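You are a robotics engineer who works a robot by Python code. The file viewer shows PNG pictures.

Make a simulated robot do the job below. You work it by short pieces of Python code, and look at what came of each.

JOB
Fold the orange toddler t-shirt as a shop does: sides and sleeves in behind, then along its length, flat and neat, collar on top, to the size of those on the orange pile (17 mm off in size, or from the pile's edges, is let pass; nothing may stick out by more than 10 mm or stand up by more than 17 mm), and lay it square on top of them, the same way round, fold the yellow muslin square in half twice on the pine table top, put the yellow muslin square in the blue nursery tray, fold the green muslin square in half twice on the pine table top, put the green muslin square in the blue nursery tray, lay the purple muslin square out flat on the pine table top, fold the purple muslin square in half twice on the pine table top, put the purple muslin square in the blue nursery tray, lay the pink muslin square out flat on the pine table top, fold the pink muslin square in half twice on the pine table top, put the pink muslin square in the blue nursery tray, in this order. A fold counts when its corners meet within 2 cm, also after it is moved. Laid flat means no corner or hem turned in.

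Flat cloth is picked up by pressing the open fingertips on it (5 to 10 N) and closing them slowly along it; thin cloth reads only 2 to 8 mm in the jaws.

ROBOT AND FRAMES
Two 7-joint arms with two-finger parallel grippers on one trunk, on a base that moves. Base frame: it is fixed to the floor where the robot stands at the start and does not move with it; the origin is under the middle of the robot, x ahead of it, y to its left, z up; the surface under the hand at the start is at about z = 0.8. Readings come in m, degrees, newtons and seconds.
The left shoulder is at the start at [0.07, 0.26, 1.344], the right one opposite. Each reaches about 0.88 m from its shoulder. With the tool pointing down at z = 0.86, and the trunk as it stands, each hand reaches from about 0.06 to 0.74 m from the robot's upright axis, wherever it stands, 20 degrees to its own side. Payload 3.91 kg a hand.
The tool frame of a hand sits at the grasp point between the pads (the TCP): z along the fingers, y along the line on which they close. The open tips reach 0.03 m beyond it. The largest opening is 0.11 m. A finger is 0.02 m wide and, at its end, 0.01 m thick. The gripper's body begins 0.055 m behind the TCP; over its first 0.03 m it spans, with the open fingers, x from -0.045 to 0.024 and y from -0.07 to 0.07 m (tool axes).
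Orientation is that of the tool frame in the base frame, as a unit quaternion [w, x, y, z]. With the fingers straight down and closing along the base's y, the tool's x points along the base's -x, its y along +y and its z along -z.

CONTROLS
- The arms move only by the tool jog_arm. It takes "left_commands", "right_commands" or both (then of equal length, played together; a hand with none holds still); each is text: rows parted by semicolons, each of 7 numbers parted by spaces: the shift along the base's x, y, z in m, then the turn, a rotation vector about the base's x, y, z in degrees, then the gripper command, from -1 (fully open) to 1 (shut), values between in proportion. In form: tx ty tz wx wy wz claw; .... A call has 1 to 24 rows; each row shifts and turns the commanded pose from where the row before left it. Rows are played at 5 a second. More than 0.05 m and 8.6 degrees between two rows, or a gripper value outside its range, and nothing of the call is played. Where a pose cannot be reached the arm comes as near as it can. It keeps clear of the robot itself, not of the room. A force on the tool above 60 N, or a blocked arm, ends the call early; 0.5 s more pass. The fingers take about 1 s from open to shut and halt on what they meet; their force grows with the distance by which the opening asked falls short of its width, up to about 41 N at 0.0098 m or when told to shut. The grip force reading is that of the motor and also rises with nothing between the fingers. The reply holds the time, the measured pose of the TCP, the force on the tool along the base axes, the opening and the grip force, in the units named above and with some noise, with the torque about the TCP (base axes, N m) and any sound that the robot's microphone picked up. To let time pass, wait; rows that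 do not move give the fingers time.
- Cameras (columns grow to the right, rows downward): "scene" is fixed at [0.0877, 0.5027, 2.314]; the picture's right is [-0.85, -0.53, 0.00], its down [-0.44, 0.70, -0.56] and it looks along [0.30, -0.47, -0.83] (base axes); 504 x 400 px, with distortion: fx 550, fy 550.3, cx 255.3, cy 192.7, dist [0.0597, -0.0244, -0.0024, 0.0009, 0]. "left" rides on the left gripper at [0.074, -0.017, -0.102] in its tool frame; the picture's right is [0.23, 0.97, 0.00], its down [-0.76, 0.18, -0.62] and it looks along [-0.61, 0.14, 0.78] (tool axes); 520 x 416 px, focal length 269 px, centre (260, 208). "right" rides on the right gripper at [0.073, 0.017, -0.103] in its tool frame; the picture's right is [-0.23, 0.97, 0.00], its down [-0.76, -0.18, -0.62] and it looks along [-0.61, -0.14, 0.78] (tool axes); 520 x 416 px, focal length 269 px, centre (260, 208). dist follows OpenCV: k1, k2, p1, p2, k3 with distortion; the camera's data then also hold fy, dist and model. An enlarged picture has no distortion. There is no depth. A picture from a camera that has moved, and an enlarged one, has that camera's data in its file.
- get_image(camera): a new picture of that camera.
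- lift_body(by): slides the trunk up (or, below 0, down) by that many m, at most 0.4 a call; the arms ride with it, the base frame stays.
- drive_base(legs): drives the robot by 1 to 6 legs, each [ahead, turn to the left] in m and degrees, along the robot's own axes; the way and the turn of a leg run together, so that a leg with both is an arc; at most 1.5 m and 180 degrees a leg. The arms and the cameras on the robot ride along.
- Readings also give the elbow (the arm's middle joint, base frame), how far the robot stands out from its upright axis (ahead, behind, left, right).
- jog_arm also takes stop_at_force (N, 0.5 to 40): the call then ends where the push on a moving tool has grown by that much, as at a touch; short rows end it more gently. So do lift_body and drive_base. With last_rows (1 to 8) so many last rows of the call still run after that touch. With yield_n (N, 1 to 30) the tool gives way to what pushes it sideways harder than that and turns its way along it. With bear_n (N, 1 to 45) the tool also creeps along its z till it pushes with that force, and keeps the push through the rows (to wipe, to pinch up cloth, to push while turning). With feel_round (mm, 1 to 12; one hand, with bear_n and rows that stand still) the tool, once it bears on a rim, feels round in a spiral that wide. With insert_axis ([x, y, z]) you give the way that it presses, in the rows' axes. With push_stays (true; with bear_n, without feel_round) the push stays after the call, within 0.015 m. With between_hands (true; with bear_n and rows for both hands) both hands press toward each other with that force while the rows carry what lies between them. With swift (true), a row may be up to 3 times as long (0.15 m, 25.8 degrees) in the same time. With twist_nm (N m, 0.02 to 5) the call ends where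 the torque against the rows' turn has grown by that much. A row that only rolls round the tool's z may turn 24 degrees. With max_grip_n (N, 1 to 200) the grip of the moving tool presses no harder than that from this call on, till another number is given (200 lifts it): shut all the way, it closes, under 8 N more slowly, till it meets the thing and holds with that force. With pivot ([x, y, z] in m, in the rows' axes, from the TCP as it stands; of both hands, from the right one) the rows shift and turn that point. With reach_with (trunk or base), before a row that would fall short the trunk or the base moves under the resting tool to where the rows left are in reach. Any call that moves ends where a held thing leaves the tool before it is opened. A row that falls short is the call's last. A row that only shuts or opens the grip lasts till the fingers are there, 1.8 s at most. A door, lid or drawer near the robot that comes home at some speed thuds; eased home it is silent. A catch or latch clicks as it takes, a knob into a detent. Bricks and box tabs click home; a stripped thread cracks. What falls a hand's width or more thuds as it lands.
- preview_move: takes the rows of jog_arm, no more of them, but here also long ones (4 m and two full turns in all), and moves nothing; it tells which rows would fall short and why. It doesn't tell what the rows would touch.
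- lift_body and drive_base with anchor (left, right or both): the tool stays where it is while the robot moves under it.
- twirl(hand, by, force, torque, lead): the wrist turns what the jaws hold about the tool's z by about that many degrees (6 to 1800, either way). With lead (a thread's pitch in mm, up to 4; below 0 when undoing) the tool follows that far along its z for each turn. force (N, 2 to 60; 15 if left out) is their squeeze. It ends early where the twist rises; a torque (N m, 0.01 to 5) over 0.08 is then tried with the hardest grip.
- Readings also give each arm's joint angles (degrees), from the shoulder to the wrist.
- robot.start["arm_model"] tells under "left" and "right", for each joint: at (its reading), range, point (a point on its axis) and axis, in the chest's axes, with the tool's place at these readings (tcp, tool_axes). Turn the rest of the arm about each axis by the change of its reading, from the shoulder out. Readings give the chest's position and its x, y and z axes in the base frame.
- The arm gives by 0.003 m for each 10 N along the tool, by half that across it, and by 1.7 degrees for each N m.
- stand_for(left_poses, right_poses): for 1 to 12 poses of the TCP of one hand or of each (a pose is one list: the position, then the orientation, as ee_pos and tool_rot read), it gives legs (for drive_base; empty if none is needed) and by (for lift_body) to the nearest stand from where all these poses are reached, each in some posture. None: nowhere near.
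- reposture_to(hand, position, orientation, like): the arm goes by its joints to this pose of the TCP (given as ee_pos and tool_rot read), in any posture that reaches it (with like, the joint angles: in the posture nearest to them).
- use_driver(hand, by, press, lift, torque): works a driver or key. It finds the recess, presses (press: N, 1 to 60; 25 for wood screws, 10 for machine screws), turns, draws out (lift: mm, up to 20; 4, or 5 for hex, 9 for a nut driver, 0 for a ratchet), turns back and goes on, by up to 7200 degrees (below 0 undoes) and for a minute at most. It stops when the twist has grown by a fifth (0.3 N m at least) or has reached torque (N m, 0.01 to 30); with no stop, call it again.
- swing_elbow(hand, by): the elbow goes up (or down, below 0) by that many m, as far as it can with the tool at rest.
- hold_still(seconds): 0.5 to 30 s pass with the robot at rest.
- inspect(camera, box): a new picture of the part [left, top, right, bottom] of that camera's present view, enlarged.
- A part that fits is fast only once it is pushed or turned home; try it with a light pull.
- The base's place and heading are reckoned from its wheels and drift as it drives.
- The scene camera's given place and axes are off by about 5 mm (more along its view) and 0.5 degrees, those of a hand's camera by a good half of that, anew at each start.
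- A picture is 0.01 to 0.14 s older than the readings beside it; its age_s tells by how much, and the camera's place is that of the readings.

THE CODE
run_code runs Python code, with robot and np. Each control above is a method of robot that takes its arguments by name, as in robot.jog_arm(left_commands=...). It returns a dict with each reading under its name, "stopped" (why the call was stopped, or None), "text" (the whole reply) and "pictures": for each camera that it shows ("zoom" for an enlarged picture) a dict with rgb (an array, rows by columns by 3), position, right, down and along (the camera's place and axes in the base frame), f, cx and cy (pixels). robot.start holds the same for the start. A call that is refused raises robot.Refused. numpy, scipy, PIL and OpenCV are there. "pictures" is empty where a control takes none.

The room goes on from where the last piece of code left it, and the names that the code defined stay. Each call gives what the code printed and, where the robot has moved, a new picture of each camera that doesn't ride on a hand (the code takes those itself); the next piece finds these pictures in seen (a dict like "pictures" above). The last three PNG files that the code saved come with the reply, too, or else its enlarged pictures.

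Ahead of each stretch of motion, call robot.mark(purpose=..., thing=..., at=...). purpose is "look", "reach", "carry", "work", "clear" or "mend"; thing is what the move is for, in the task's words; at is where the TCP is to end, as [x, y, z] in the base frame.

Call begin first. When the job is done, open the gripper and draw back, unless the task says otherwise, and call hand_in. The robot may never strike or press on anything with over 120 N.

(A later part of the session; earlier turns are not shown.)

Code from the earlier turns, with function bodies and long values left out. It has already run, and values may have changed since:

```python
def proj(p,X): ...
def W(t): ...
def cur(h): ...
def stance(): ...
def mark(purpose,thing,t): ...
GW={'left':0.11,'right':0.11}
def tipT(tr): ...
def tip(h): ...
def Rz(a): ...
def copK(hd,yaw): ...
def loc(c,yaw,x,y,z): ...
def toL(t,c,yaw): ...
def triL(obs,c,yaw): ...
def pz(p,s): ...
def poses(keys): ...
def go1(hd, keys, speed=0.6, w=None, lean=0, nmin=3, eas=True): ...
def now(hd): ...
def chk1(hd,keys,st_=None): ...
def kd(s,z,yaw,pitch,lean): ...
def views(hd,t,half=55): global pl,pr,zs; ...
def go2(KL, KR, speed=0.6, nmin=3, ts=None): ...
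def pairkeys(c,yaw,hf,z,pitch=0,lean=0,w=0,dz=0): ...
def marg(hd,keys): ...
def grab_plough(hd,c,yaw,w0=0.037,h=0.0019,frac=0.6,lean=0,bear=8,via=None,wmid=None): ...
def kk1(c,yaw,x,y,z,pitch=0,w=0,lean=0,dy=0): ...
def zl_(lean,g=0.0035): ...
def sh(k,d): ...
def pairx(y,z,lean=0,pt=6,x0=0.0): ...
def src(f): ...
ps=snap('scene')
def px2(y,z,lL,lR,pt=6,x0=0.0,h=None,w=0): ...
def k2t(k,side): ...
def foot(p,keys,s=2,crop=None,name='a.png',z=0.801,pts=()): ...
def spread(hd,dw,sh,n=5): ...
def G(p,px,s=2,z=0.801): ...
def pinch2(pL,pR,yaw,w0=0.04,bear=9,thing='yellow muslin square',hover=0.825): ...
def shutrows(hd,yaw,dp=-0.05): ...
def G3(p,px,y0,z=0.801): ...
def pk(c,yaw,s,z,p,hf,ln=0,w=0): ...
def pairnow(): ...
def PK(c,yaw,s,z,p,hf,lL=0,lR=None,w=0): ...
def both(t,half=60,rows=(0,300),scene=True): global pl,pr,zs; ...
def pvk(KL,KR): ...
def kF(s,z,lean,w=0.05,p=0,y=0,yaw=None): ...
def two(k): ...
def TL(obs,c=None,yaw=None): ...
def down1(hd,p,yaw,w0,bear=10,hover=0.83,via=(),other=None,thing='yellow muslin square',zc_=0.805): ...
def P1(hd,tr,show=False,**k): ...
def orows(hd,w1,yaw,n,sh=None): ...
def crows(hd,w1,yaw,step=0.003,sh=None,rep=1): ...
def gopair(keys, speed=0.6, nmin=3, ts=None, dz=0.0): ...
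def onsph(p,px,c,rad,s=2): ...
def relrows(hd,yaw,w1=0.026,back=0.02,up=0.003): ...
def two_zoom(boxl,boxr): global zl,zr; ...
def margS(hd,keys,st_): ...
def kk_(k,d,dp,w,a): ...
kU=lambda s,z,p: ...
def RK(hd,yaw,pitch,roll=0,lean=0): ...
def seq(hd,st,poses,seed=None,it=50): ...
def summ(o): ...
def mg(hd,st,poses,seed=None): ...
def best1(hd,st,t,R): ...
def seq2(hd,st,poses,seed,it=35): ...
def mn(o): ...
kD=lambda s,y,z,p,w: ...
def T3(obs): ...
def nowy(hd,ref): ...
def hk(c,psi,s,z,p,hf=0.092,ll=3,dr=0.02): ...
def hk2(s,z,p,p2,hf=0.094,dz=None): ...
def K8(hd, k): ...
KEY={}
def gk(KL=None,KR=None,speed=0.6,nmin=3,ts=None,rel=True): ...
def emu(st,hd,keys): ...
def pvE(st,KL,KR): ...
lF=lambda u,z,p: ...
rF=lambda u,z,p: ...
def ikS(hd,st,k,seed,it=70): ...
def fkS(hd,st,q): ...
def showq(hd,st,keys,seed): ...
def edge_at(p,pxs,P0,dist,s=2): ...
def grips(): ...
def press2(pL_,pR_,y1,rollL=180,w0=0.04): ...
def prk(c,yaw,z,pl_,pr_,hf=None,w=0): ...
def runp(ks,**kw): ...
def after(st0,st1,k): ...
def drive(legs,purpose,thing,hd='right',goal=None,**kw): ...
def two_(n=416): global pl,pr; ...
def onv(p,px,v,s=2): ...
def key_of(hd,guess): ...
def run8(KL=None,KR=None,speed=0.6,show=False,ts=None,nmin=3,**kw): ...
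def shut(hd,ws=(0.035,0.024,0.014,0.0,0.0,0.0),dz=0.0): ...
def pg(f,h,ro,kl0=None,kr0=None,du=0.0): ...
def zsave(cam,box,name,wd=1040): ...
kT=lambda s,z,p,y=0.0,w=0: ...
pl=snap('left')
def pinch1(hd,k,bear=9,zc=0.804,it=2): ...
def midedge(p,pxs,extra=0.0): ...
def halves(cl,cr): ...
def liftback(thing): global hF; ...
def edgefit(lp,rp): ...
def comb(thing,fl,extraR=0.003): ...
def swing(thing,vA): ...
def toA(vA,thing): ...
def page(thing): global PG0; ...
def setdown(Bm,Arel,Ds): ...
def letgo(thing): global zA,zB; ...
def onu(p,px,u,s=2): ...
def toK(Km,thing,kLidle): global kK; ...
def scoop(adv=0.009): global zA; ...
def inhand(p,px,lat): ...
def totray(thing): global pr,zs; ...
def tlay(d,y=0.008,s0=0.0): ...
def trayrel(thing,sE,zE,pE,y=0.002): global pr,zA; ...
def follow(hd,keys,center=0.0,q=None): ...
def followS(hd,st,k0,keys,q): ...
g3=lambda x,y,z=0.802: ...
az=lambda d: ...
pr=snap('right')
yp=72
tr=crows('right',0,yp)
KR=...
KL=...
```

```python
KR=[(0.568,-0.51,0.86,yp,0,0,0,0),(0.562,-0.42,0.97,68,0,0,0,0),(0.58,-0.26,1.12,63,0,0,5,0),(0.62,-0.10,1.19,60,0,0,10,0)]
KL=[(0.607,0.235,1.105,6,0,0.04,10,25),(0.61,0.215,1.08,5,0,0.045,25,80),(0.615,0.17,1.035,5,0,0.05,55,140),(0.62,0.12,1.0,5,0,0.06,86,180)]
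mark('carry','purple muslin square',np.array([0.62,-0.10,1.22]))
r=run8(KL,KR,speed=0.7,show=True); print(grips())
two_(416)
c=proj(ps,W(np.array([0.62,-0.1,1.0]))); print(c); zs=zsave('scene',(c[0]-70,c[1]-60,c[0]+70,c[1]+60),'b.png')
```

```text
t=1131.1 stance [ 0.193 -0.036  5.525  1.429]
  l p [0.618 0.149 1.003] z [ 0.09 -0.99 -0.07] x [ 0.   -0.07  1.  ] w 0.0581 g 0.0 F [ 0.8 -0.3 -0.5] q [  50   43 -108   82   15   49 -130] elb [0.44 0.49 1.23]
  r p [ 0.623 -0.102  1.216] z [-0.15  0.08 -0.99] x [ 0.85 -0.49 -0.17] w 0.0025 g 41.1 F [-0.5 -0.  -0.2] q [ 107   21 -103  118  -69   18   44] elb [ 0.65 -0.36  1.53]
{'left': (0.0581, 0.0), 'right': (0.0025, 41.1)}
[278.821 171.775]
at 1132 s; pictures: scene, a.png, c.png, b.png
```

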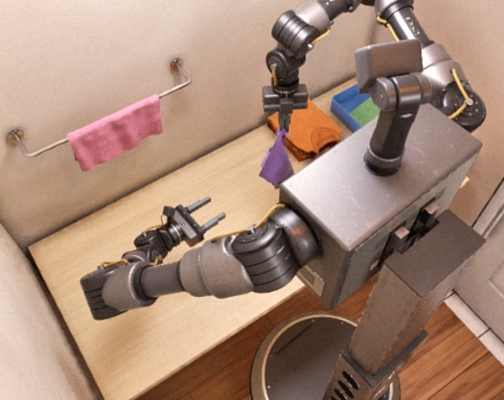

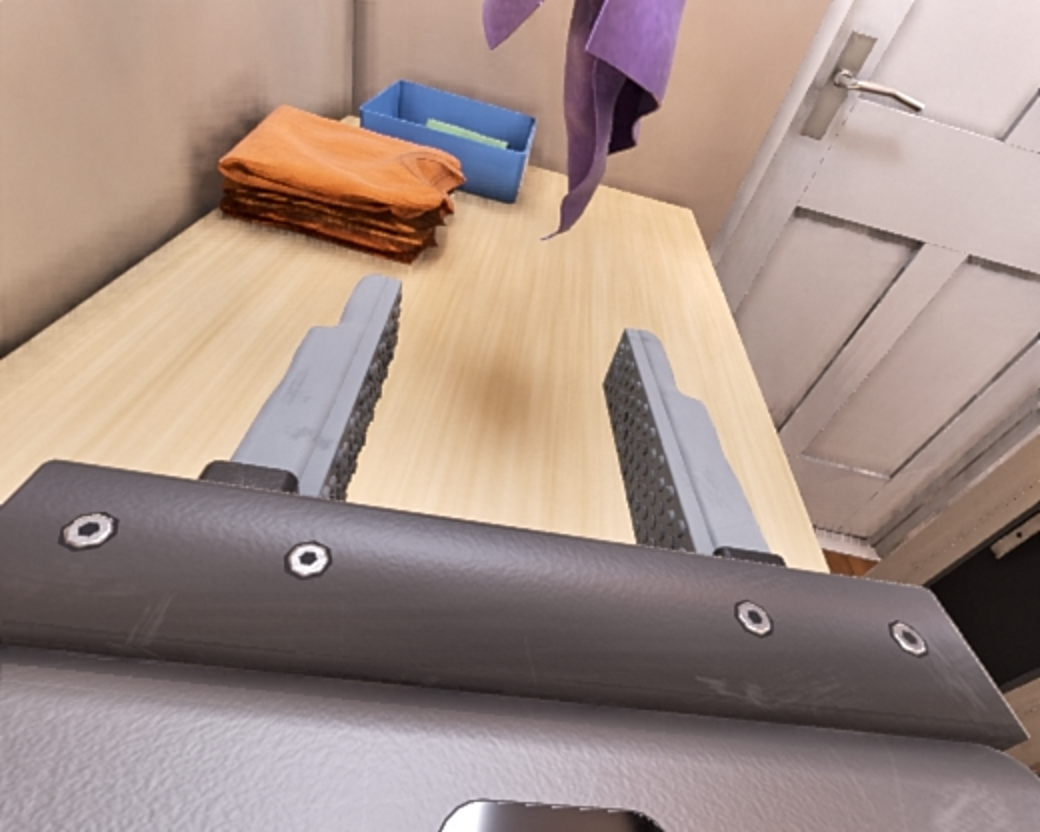

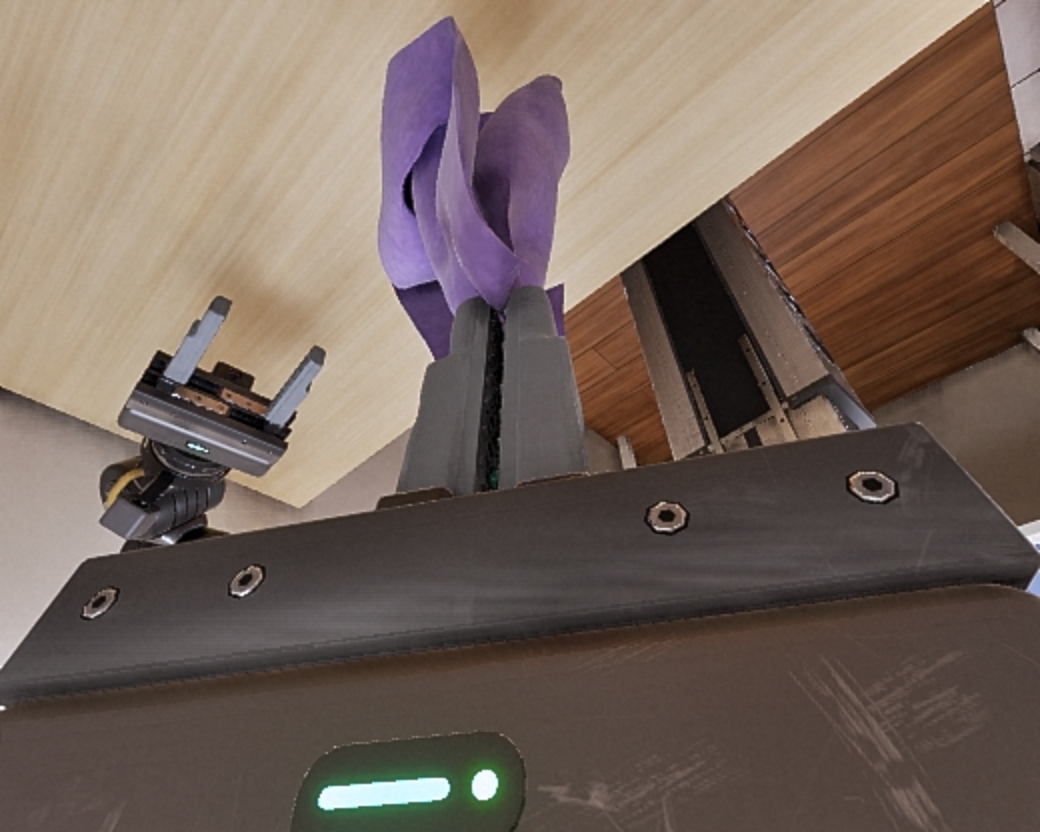

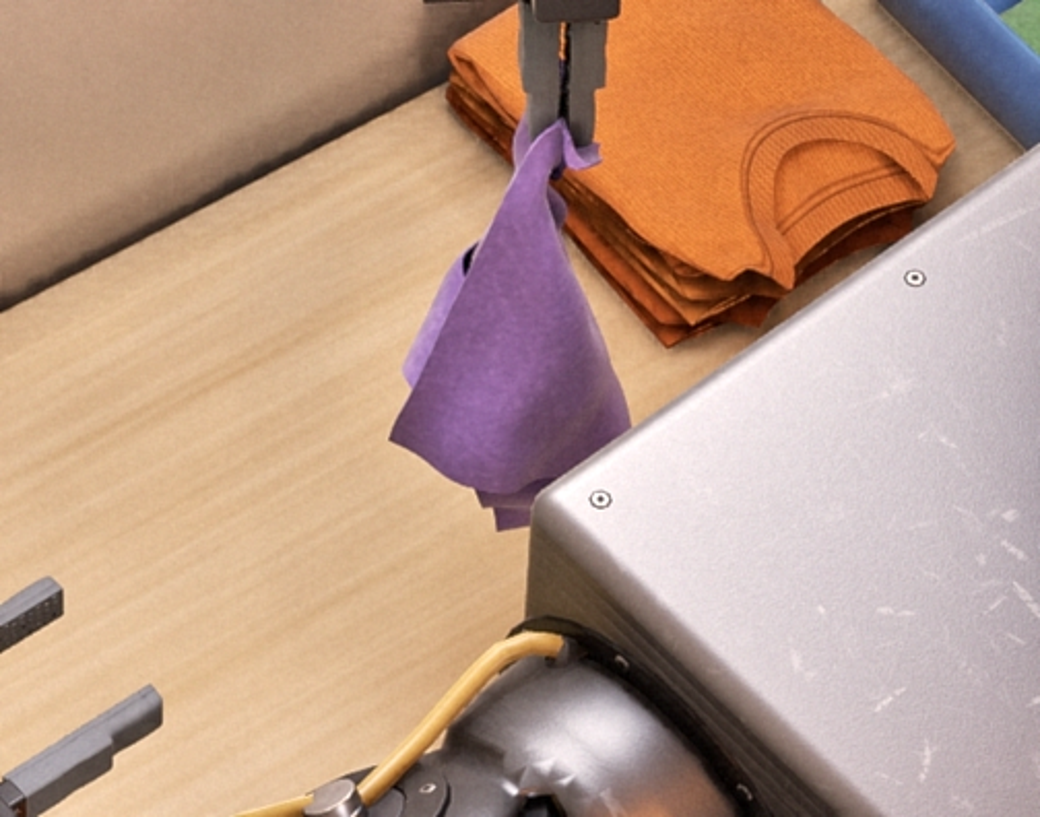

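```python
s_=1040/zs['rgb'].shape[1]
print(T3([(zs,(390,438),s_),(pl,(586,52),2)]))
print(T3([(zs,(390,438),s_),(pl,(586,52),2),(pr,(437,361),2)]))
print('low',T3([(zs,(497,530),s_),(pl,(541,240),2)]))
zA=zsave('left',(220,0,370,130),'a.png')
C2=T3([(zs,(390,438),s_),(pl,(586,52),2)])[0]; print(np.linalg.norm(C2-tip('right')),tip('right'))
# points on the hem below the corner
print(T3([(zs,(475,490),s_),(pl,(657,98),2)]))
for px in [(607,0)]: print(onv(pl,px,C2[1]-0.012))
```

```text
(array([ 0.613, -0.023,  1.051]), array([0.001, 0.001]))
(array([ 0.594, -0.007,  1.073]), array([0.007, 0.028, 0.029]))
low (array([ 0.609, -0.078,  0.945]), array([0.001, 0.001]))
0.15651350783054888 [ 0.619 -0.1    1.187]
(array([ 0.577, -0.041,  1.04 ]), array([0., 0.]))
[ 0.611 -0.035  1.069]
at 1133 s; pictures: a.png
```

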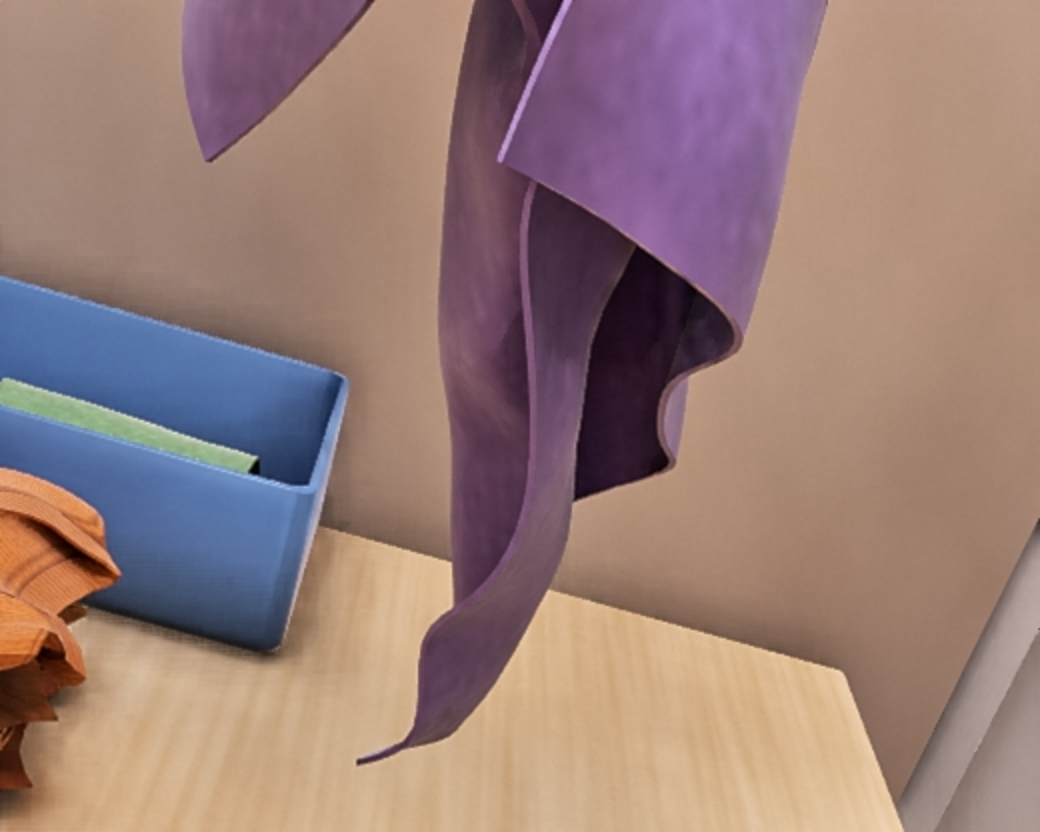

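```python
print(robot.start['arm_model']['left']['range'])
kG=(0.597,-0.0355,1.054,-33,0,0.038,72,180); RG=K8('left',kG)[1]; ax=RG[:,2]; print(ax)
kpre=(*(np.array(kG[:3])-ax*0.05),*kG[3:])
KL=[(0.635,0.07,1.04,-15,0,0.048,79,180),kpre]
follow('left',KL+[kG]); print(pvE(stance(),KL+[kG],None))
mark('reach','purple muslin square',K8('left',kG)[0])
run8(KL,None,speed=0.6,show=True)
two_(416); zs=zsave('scene',(225,125,325,205),'b.png')
```

```text
[[-66.0, 170.0], [-23.0, 147.0], [-147.0, 147.0], [2.0, 144.0], [-84.0, 84.0], [-115.0, 115.0], [-172.0, 172.0]]
[-0.518 -0.798 -0.309]
0 [0.621 0.146 1.006] [  52.   42. -108.   82.   14.   49. -130.] elb [0.444 0.484 1.236] e0.000
4 [0.638 0.118 1.032] [  62.   37. -114.   80.    6.   54. -130.] elb [0.495 0.459 1.27 ] e0.000
8 [0.644 0.062 1.068] [  75.   24. -122.   77.   -3.   60. -131.] elb [0.563 0.394 1.323] e0.000
12 [0.628 0.008 1.075] [  78.   17. -123.   78.   -5.   57. -131.] elb [0.584 0.351 1.333] e0.000
15 [ 0.613 -0.012  1.063] [  76.   16. -123.   79.   -5.   54. -131.] elb [0.584 0.341 1.323] e0.000
every row is in reach
t=1135.8 stance [ 0.193 -0.036  5.525  1.429]
  l p [0.638 0.027 1.079] z [-0.52 -0.8  -0.31] x [-0.17 -0.26  0.95] w 0.0391 g 0.1 F [ 0.9 -0.6 -0.4] q [  78   19 -124   77   -6   60 -131] elb [0.58 0.36 1.34]
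  r p [ 0.624 -0.103  1.216] z [-0.15  0.08 -0.99] x [ 0.85 -0.49 -0.17] w 0.0025 g 40.7 F [-0.2 -0.2 -0.2] q [ 107   21 -104  118  -69   18   44] elb [ 0.65 -0.36  1.53]
at 1137 s; pictures: scene, a.png, c.png, b.png
```

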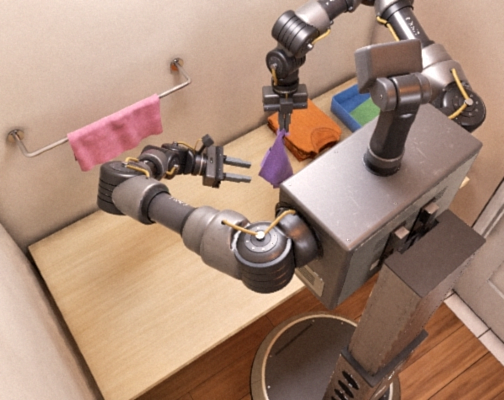

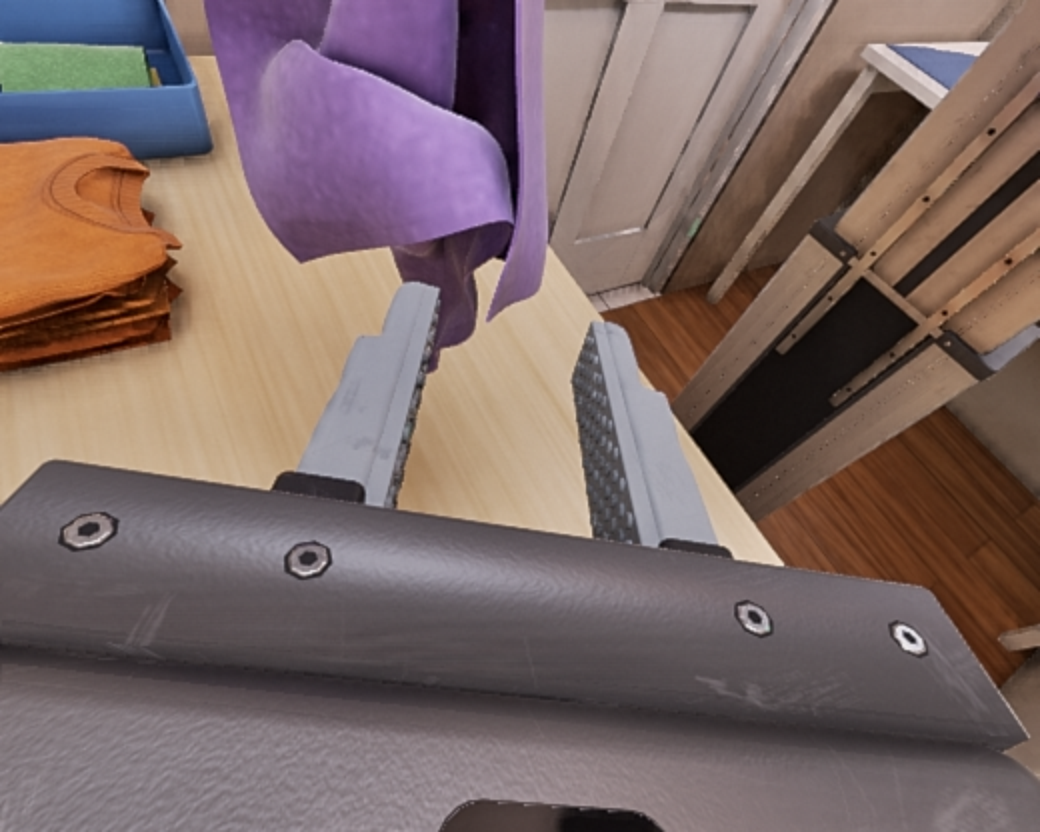

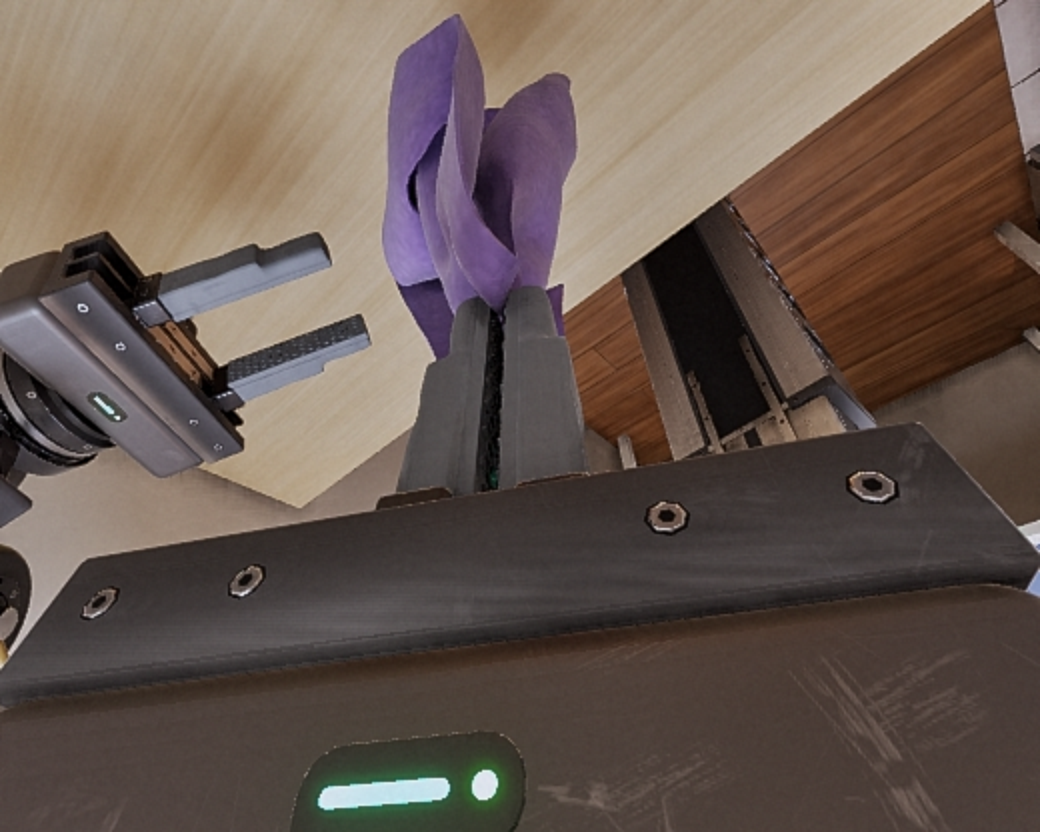

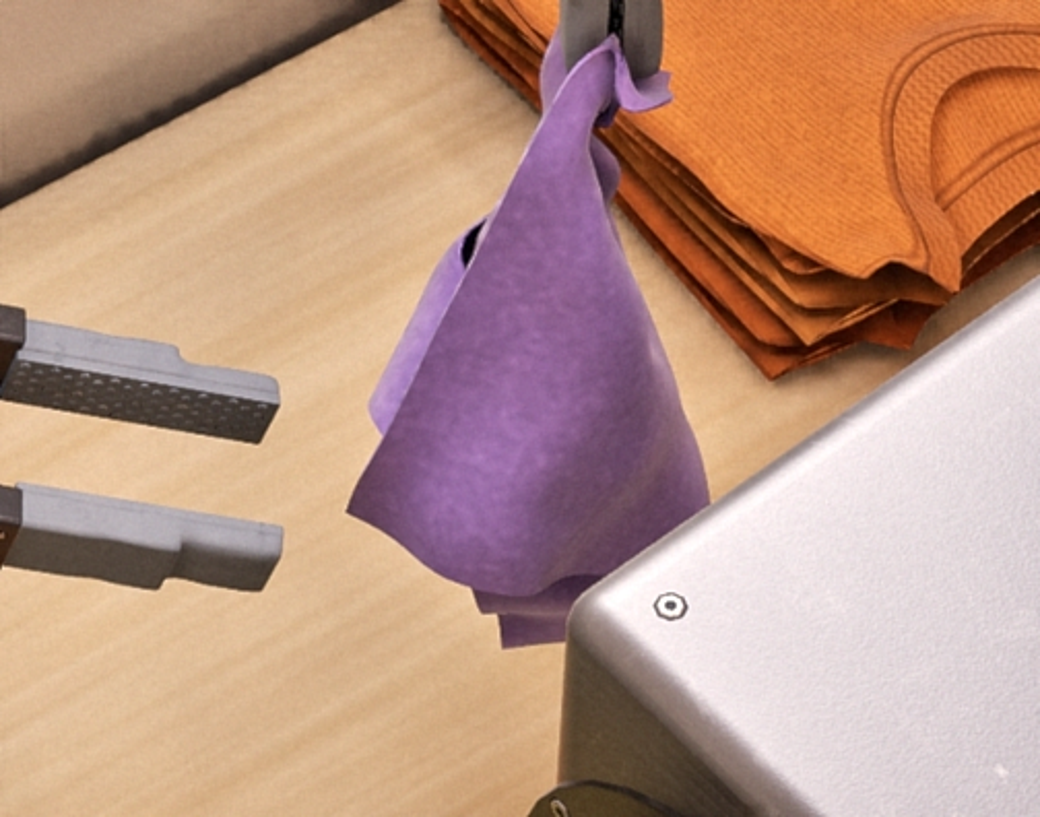

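```python
s_=1040/zs['rgb'].shape[1]; sA=1040/zA['rgb'].shape[1]
print('C2',T3([(zs,(346,511),s_),(pl,(487,322),2)]),T3([(zA,(499,161),sA),(pl,(487,322),2)]))
print('hem',T3([(zA,(740,340),sA),(pl,(541,288),2)]))
print('C4',T3([(zA,(208,161),sA),(pl,(302,262),2)]))
print('fold of other wing',T3([(zA,(530,190),sA),(pl,(510,222),2)]))
tl=tip('left'); R=cur('left')[1]
for X in [T3([(zA,(499,161),sA),(pl,(487,322),2)])[0],T3([(zA,(740,340),sA),(pl,(541,288),2)])[0],T3([(zA,(530,190),sA),(pl,(510,222),2)])[0],T3([(zA,(208,161),sA),(pl,(302,262),2)])[0]]: print((R.T@(X-tl)).round(4))
zB=zsave('left',(190,50,330,190),'a.png',wd=900)
```

```text
C2 (array([ 0.614, -0.019,  1.051]), array([0.002, 0.002])) (array([ 0.615, -0.016,  1.053]), array([0., 0.]))
hem (array([ 0.576, -0.038,  1.037]), array([0.001, 0.001]))
C4 (array([ 0.657, -0.075,  1.035]), array([0.001, 0.001]))
fold of other wing (array([ 0.6  , -0.047,  1.054]), array([0.012, 0.012]))
[-0.01  -0.004  0.025]
[-0.013  0.017  0.067]
[ 0.002 -0.008  0.057]
[-0.019 -0.071  0.056]
at 1137 s; pictures: a.png
```

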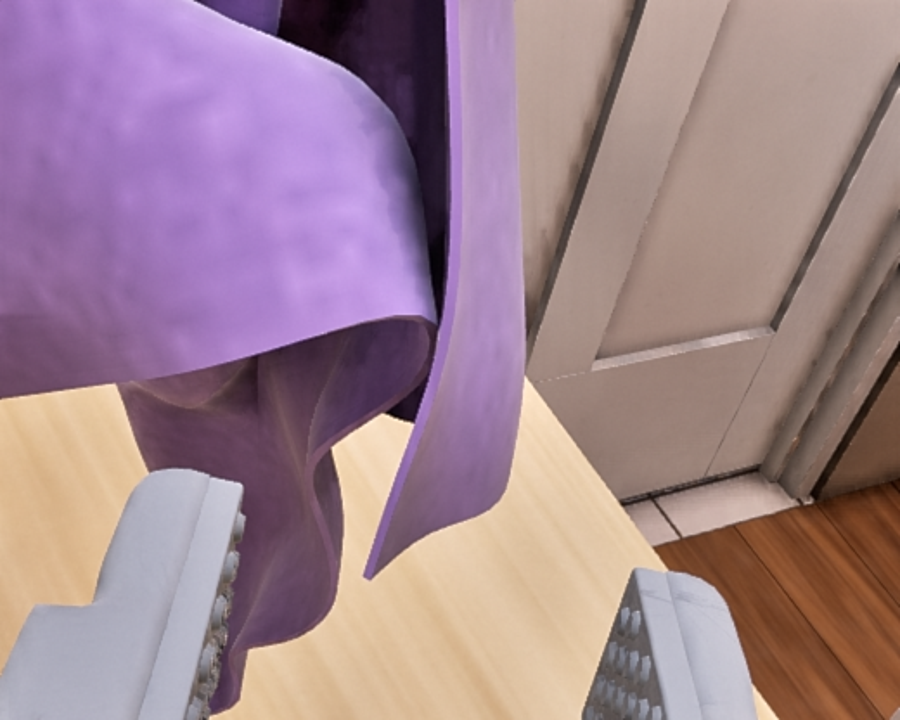

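```python
t=tip('left'); R=cur('left')[1]; q=t+R@np.array([-0.001,0.001,0.0455]); kG=(*q,-33,0,0.034,72,180)
run8([kG],None,speed=0.4)
shut('left',ws=(0.024,0.014,0.0,0.0,0.0))
two_(416); zs=zsave('scene',(225,125,325,205),'b.png')
```

```text
{'left': (0.0023, 40.6), 'right': (0.0025, 41.3)} [ 0.9 -0.3 -0.4]
at 1144 s; pictures: scene, a.png, c.png, b.png
```

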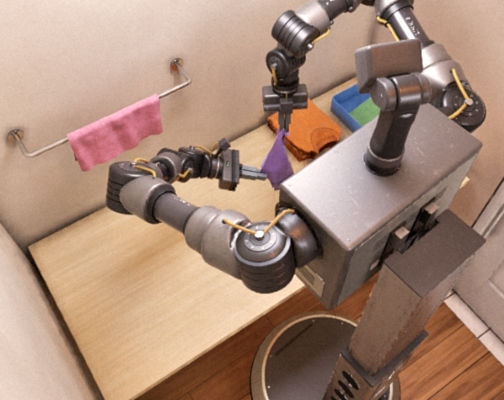

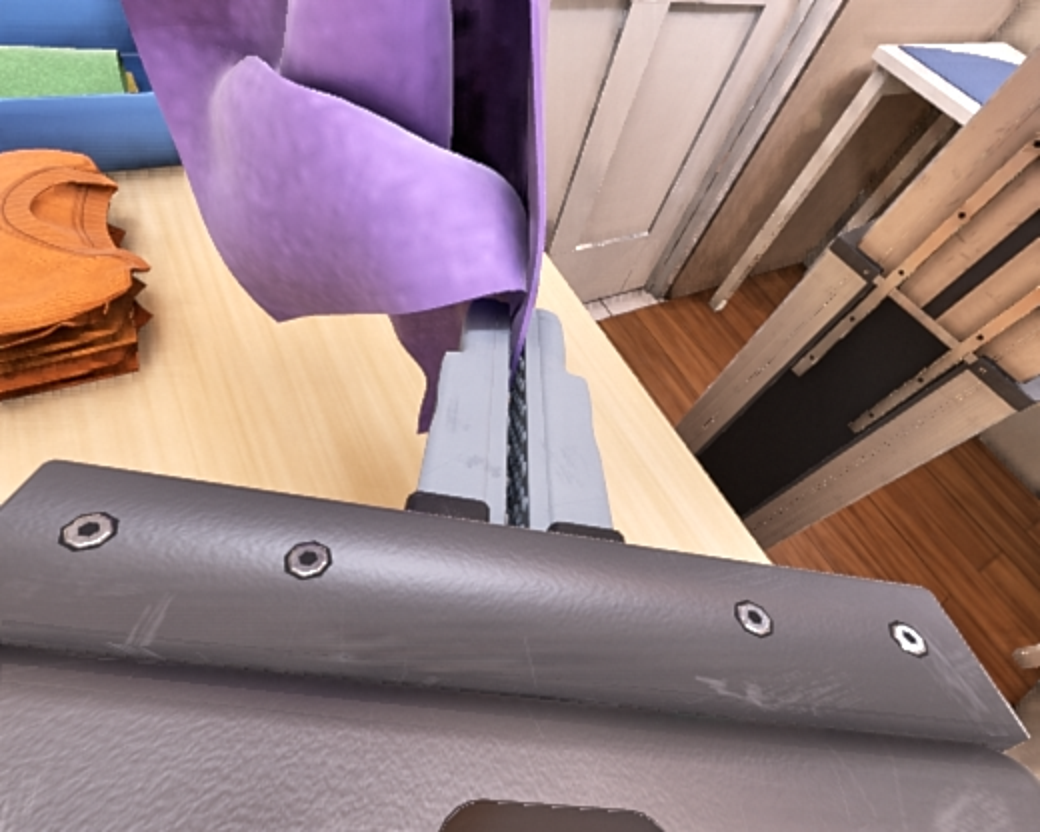

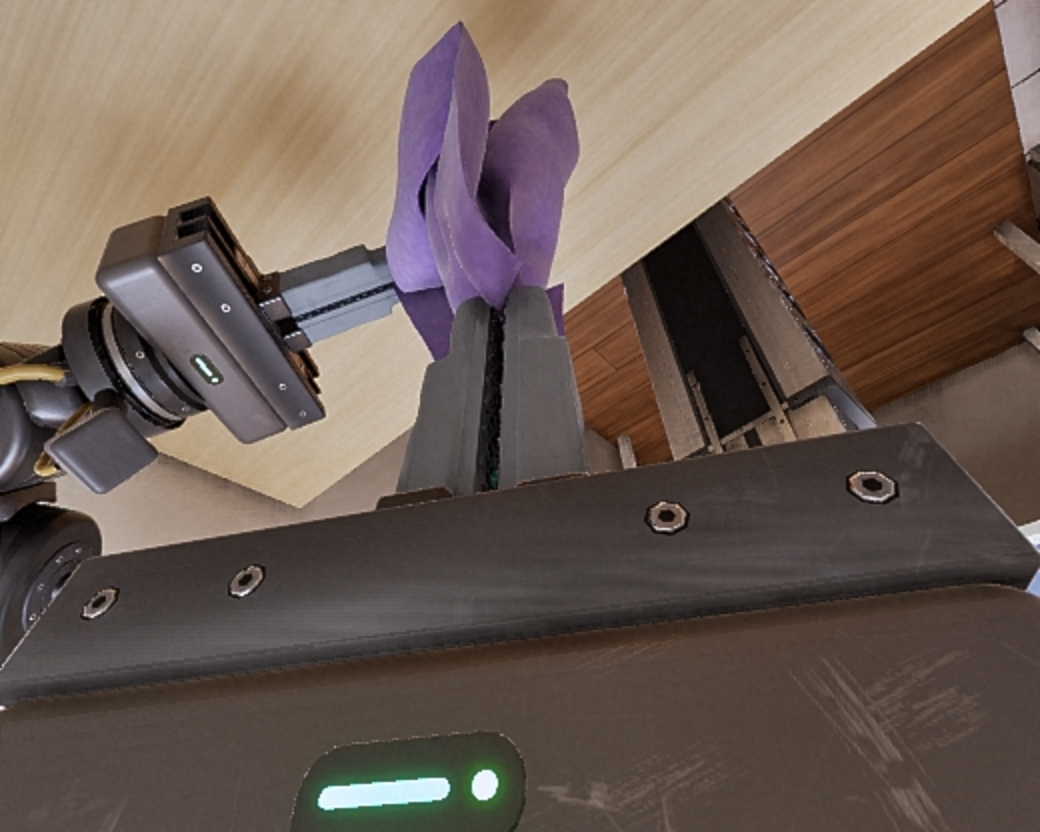

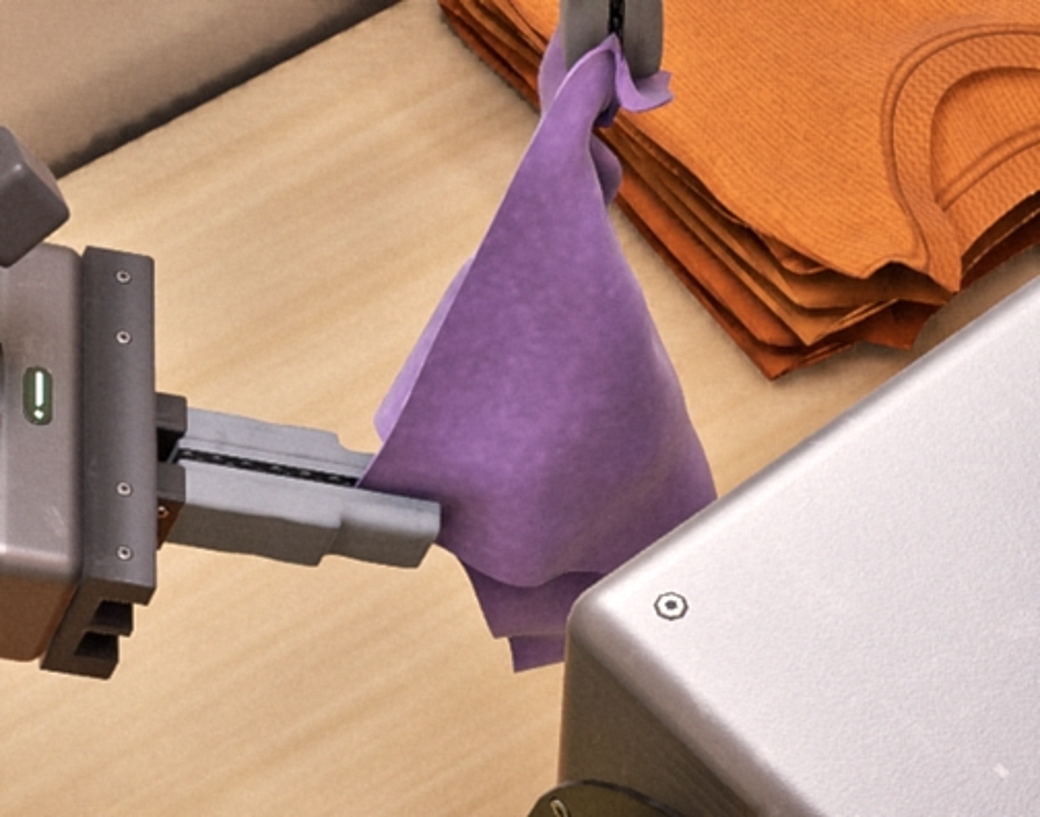

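```python
cP=np.array([0.68,0.01,0]); yP=15
def lk(s,z,p,pR,y=0.0,ds=0.0,dz=0.0,lL=14,lR=6):
    return (*loc(cP,yP,s,0.093+y,z),yP,p,0,lL,180),(*loc(cP,yP,s+ds,-0.064+y,z+dz),yP+45,pR,0,lR,0)
LAY=[lk(0.135,1.02,20,14,dz=-0.012),lk(0.105,0.985,22,14,dz=-0.012),lk(0.06,0.94,24,12,ds=0.004,dz=-0.008),lk(0.0,0.885,28,5,ds=0.012,dz=-0.002),lk(-0.055,0.838,34,-10,ds=0.02,dz=0.008),lk(-0.0875,0.812,38,-20,ds=0.024,dz=0.016)]
st=stance()
for dzT in (0,-0.16):
    s2=(*st[:3],st[3]+dzT); print('trunk',s2[3])
    showq('left',s2,[k[0] for k in LAY],[95,30,-110,110,-60,0,-90]); showq('right',s2,[k[1] for k in LAY],[100,25,-100,115,-65,15,40])
print([round(float(np.linalg.norm(np.array(k[0][:3])-k[1][:3])),3) for k in LAY])
```

```text
trunk 1.4289
[0.79, 0.13, 1.02, 15.0, 20.0, 0.0, 14.0, 180.0] [  78.   24.  -99.   91.  -56.  -26. -113.] e0.000 cam [0.73 0.08 1.15] elb [0.57 0.39 1.35]
[0.76, 0.13, 0.98, 15.0, 22.0, 0.0, 14.0, 180.0] [  71.   24.  -97.   95.  -55.  -35. -114.] e0.000 cam [0.7  0.07 1.11] elb [0.56 0.39 1.31]
[0.71, 0.12, 0.94, 15.0, 24.0, 0.0, 14.0, 180.0] [  63.   25.  -96.   99.  -50.  -46. -118.] e0.000 cam [0.65 0.06 1.07] elb [0.54 0.39 1.26]
[0.66, 0.1, 0.88, 15.0, 28.0, 0.0, 14.0, 180.0] [  56.   25. -105.  102.  -32.  -58. -126.] e0.000 cam [0.58 0.04 1.01] elb [0.51 0.39 1.22]
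[0.6, 0.09, 0.84, 15.0, 34.0, 0.0, 14.0, 180.0] [  57.   17. -131.  100.   -0.  -67. -132.] e0.000 cam [0.52 0.02 0.95] elb [0.52 0.34 1.21]
[0.57, 0.08, 0.81, 15.0, 38.0, 0.0, 14.0, 180.0] [  56.    7. -146.   96.   11.  -73. -127.] e0.000 cam [0.48 0.01 0.92] elb [0.53 0.29 1.2 ]
[0.83, -0.02, 1.01, 60.0, 14.0, 0.0, 6.0, 0.0] [  80.    5. -100.   54.  -62.    6.   -5.] e0.000 cam [ 0.88 -0.1   1.12] elb [ 0.66 -0.26  1.36]
[0.8, -0.02, 0.97, 60.0, 14.0, 0.0, 6.0, 0.0] [ 75.   9. -97.  61. -61.  -2.  -5.] e0.000 cam [ 0.85 -0.11  1.09] elb [ 0.65 -0.28  1.33]
[0.76, -0.04, 0.93, 60.0, 12.0, 0.0, 6.0, 0.0] [ 69.  11. -96.  67. -61.  -8.  -3.] e0.000 cam [ 0.81 -0.12  1.05] elb [ 0.64 -0.3   1.29]
[0.71, -0.05, 0.88, 60.0, 5.0, 0.0, 6.0, 0.0] [ 65.   9. -98.  66. -63. -12.  -0.] e0.000 cam [ 0.77 -0.12  1.01] elb [ 0.63 -0.28  1.26]
[0.66, -0.06, 0.85, 60.0, -10.0, 0.0, 6.0, 0.0] [  63.   -3. -107.   51.  -71.   -5.    2.] e0.000 cam [ 0.74 -0.1   0.97] elb [ 0.61 -0.21  1.25]
[0.64, -0.07, 0.83, 60.0, -20.0, 0.0, 6.0, 0.0] [  59.  -14. -115.   29.  -77.    3.   -4.] e0.000 cam [ 0.72 -0.09  0.95] elb [ 0.58 -0.14  1.23]
trunk 1.2689000000000001
[0.79, 0.13, 1.02, 15.0, 20.0, 0.0, 14.0, 180.0] [ 102.   24. -105.  101.  -62.  -10.  -96.] e0.000 cam [0.73 0.08 1.15] elb [0.58 0.39 1.34]
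[0.76, 0.13, 0.98, 15.0, 22.0, 0.0, 14.0, 180.0] [  98.   24. -105.  108.  -63.  -19.  -91.] e0.000 cam [0.7  0.07 1.11] elb [0.58 0.39 1.31]
[0.71, 0.12, 0.94, 15.0, 24.0, 0.0, 14.0, 180.0] [  93.   22. -108.  116.  -64.  -31.  -84.] e0.000 cam [0.65 0.06 1.07] elb [0.59 0.38 1.28]
[0.66, 0.1, 0.88, 15.0, 28.0, 0.0, 14.0, 180.0] [  87.   16. -115.  123.  -67.  -48.  -70.] e0.000 cam [0.58 0.04 1.01] elb [0.6  0.34 1.23]
[0.6, 0.09, 0.84, 15.0, 34.0, 0.0, 14.0, 180.0] [  84.   -5. -135.  126.  -79.  -62.  -33.] e0.000 cam [0.52 0.02 0.95] elb [0.61 0.21 1.21]
[0.57, 0.08, 0.81, 15.0, 38.0, 0.0, 14.0, 180.0] [  83.  -23. -147.  123.  -84.  -57.   -9.] e0.018 cam [ 0.49 -0.    0.92] elb [0.59 0.1  1.2 ]
[0.83, -0.02, 1.01, 60.0, 14.0, 0.0, 6.0, 0.0] [ 100.    8. -108.   68.  -63.   19.   10.] e0.000 cam [ 0.88 -0.1   1.12] elb [ 0.66 -0.28  1.33]
[0.8, -0.02, 0.97, 60.0, 14.0, 0.0, 6.0, 0.0] [  96.   12. -105.   78.  -62.   12.   14.] e0.000 cam [ 0.85 -0.11  1.09] elb [ 0.67 -0.3   1.3 ]
[0.76, -0.04, 0.93, 60.0, 12.0, 0.0, 6.0, 0.0] [  92.   14. -105.   86.  -62.    5.   18.] e0.000 cam [ 0.81 -0.12  1.05] elb [ 0.67 -0.32  1.28]
[0.71, -0.05, 0.88, 60.0, 5.0, 0.0, 6.0, 0.0] [  89.   12. -109.   91.  -64.    2.   24.] e0.000 cam [ 0.77 -0.12  1.01] elb [ 0.67 -0.3   1.25]
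[0.66, -0.06, 0.85, 60.0, -10.0, 0.0, 6.0, 0.0] [  88.    2. -117.   84.  -69.   11.   29.] e0.000 cam [ 0.74 -0.1   0.97] elb [ 0.66 -0.24  1.24]
[0.64, -0.07, 0.83, 60.0, -20.0, 0.0, 6.0, 0.0] [  87.   -5. -123.   78.  -72.   18.   29.] e0.000 cam [ 0.72 -0.09  0.95] elb [ 0.65 -0.19  1.23]
[0.157, 0.157, 0.157, 0.157, 0.158, 0.16]
at 1144 s; pictures: none, as the robot has not moved
```

```python
h1=lk(0.05,1.10,8,5,dz=-0.005)
print(np.round(h1,3))
KL=[(0.622,0.03,1.075,-15,0,0,52,180),(0.66,0.085,1.095,3,4,0,30,180),h1[0]]
KR=[(0.65,-0.085,1.16,60,1,0,9,0),(0.695,-0.06,1.125,60,3,0,8,0),h1[1]]
L,R_=gk([KEY['left']]+KL,[KEY['right']]+KR,speed=0.55)
print([round(float(np.linalg.norm(tipT(a)-tipT(b))),3) for a,b in zip(L,R_)] if True else '')
print(pvE(stance(),KL,KR))
```

```text
[[  0.704   0.113   1.1    15.      8.      0.     14.    180.   ]
 [  0.745  -0.039   1.095  60.      5.      0.      6.      0.   ]]
Traceback (most recent call last):
  File "code455", line 6, in <module>
    print([round(float(np.linalg.norm(tipT(a)-tipT(b))),3) for a,b in zip(L,R_)] if True else '')
                                      ~~~~^^^
  File "code23", line 2, in tipT
    def tipT(tr): return [(np.array(p)-0.03*R[:,2],R,w) for p,R,w in tr]
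                                            ~^^^^^
IndexError: invalid index to scalar variable.
at 1144 s; pictures: none, as the robot has not moved
```

```python
tp=lambda a: a[0]+0.03*a[1][:,2]
D=[round(float(np.linalg.norm(tp(a)-tp(b))),3) for a,b in zip(L,R_)]; print(D)
print(pvE(stance(),KL,KR))
if max(D)<0.161:
    mark('work','purple muslin square',K8('left',h1[0])[0])
    run8(KL,KR,speed=0.55,show=True); print(grips())
    two_(416); c=proj(ps,W(np.array([0.72,0.04,1.0]))); zs=zsave('scene',(c[0]-60,c[1]-48,c[0]+60,c[1]+48),'b.png')
```

```text
[0.149, 0.148, 0.147, 0.146, 0.146, 0.145, 0.145, 0.146, 0.146, 0.146, 0.147, 0.148, 0.15, 0.151, 0.152, 0.154, 0.155, 0.155, 0.156, 0.157, 0.157, 0.157]
every row is in reach
t=1149.0 stance [ 0.193 -0.036  5.525  1.43 ]
  l p [0.699 0.119 1.129] z [ 0.19 -0.19 -0.96] x [ 0.22 -0.95  0.24] w 0.0023 g 40.9 F [ 0.4 -0.  -0.3] q [ 106   18 -125  109  -44   -5  -84] elb [0.58 0.36 1.51]
  r p [ 0.746 -0.043  1.124] z [-0.04  0.13 -0.99] x [ 0.87 -0.49 -0.1 ] w 0.0025 g 41.2 F [-0.3  0.3  0. ] q [  97    9 -112   85  -62   12   22] elb [ 0.67 -0.28  1.46]
{'left': (0.0023, 40.9), 'right': (0.0025, 41.2)}
at 1149 s; pictures: scene, a.png, c.png, b.png
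```

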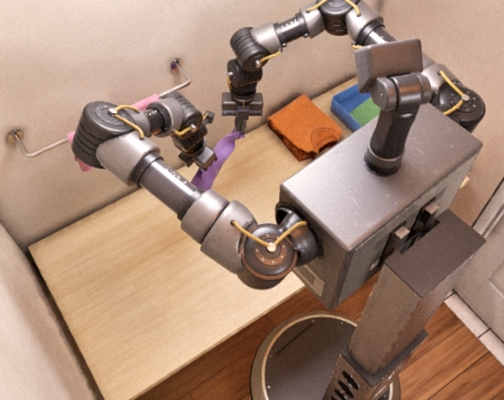

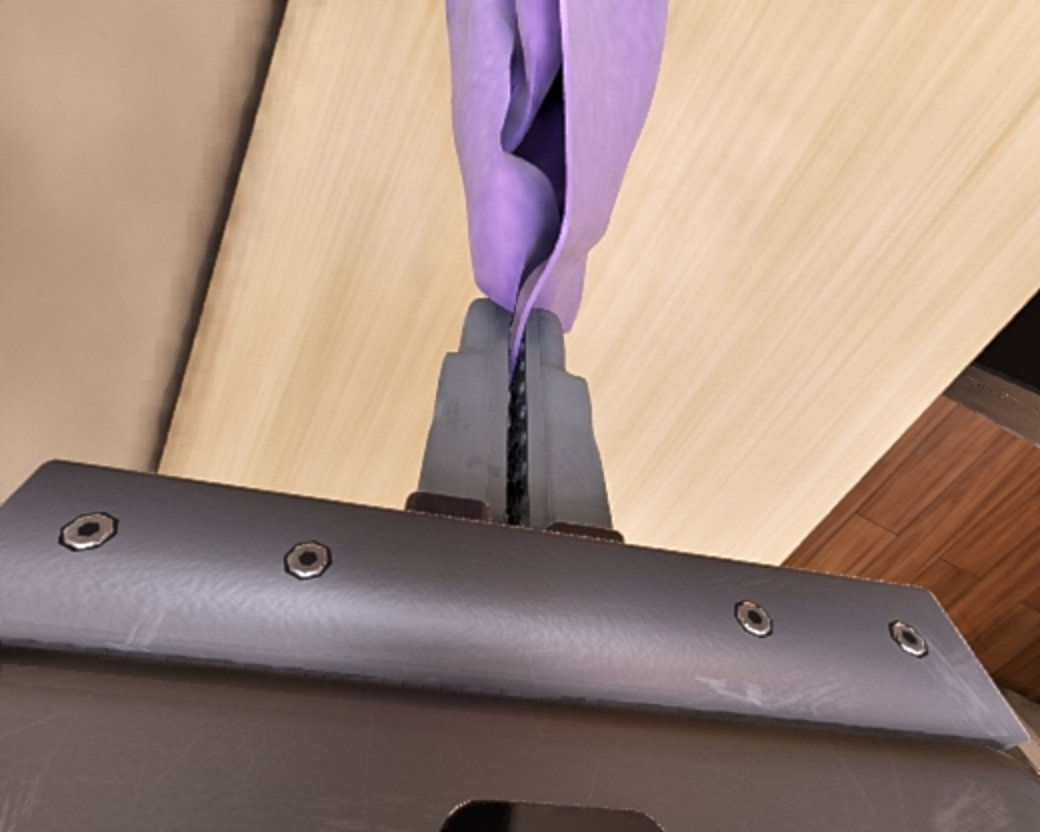

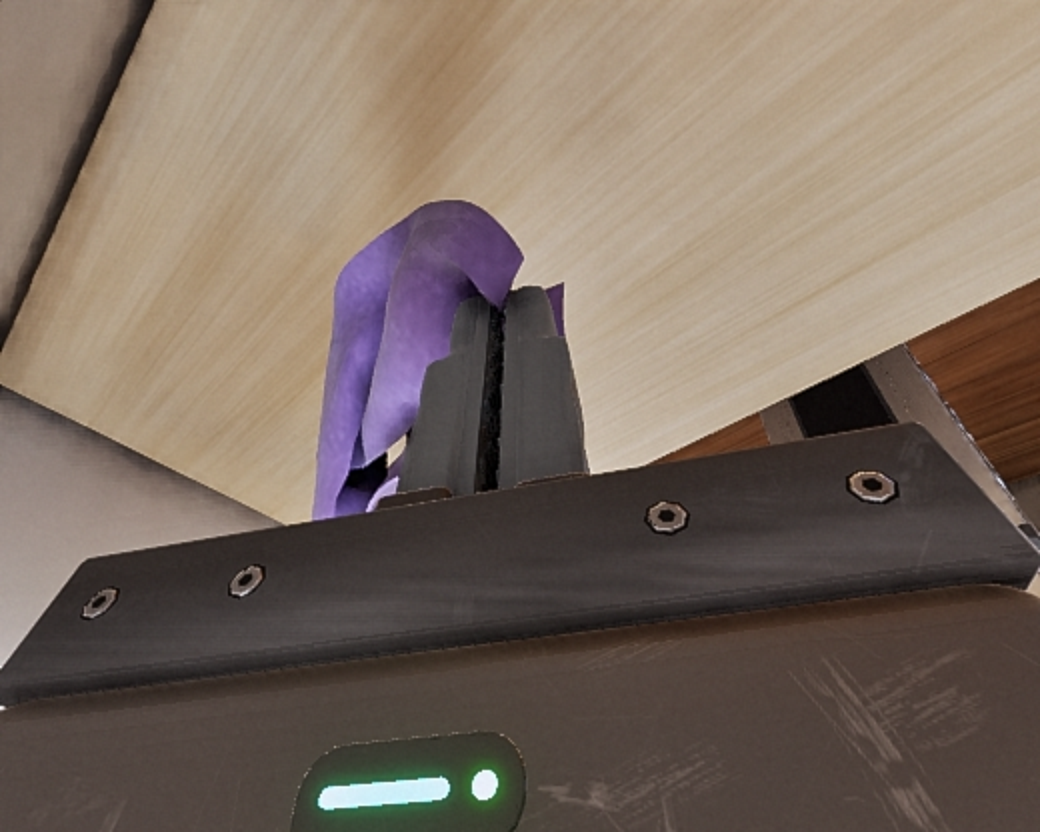

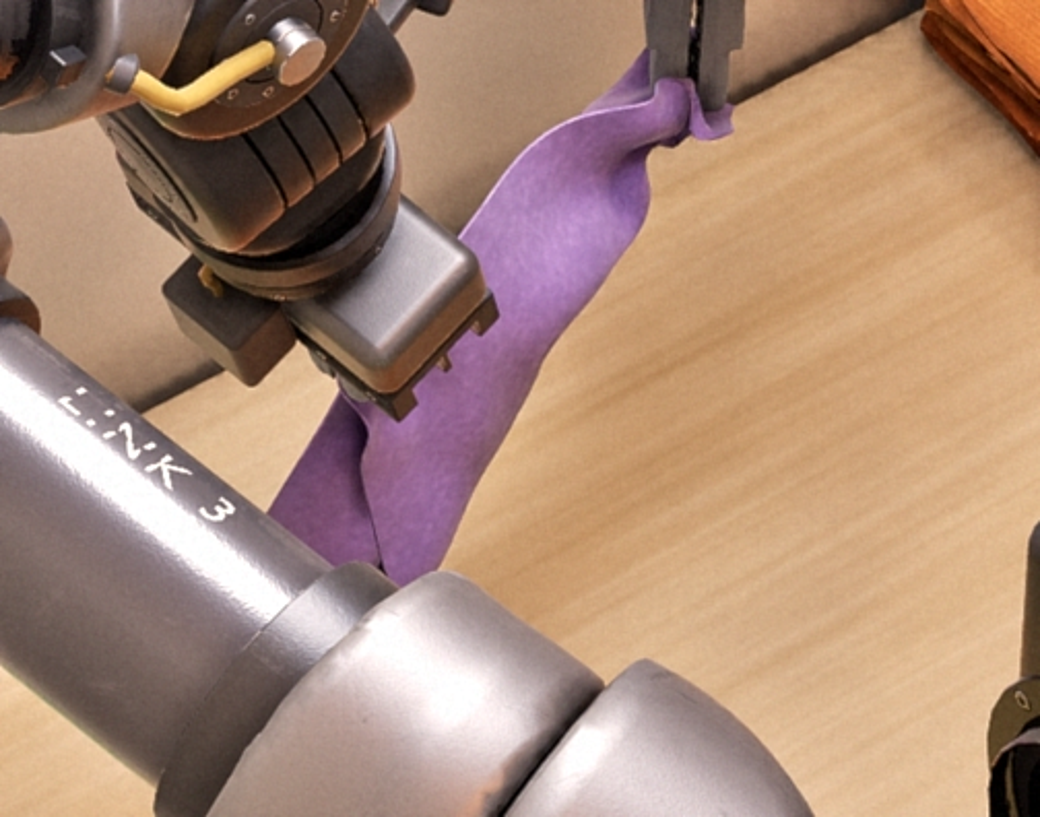

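```python
zA=zsave('left',(200,90,320,210),'a.png',wd=900); zB=zsave('right',(140,80,300,270),'c.png',wd=800)
zs=zsave('scene',(170,115,270,215),'b.png',wd=900)
```

```text
at 1149 s; pictures: a.png, c.png, b.png
```

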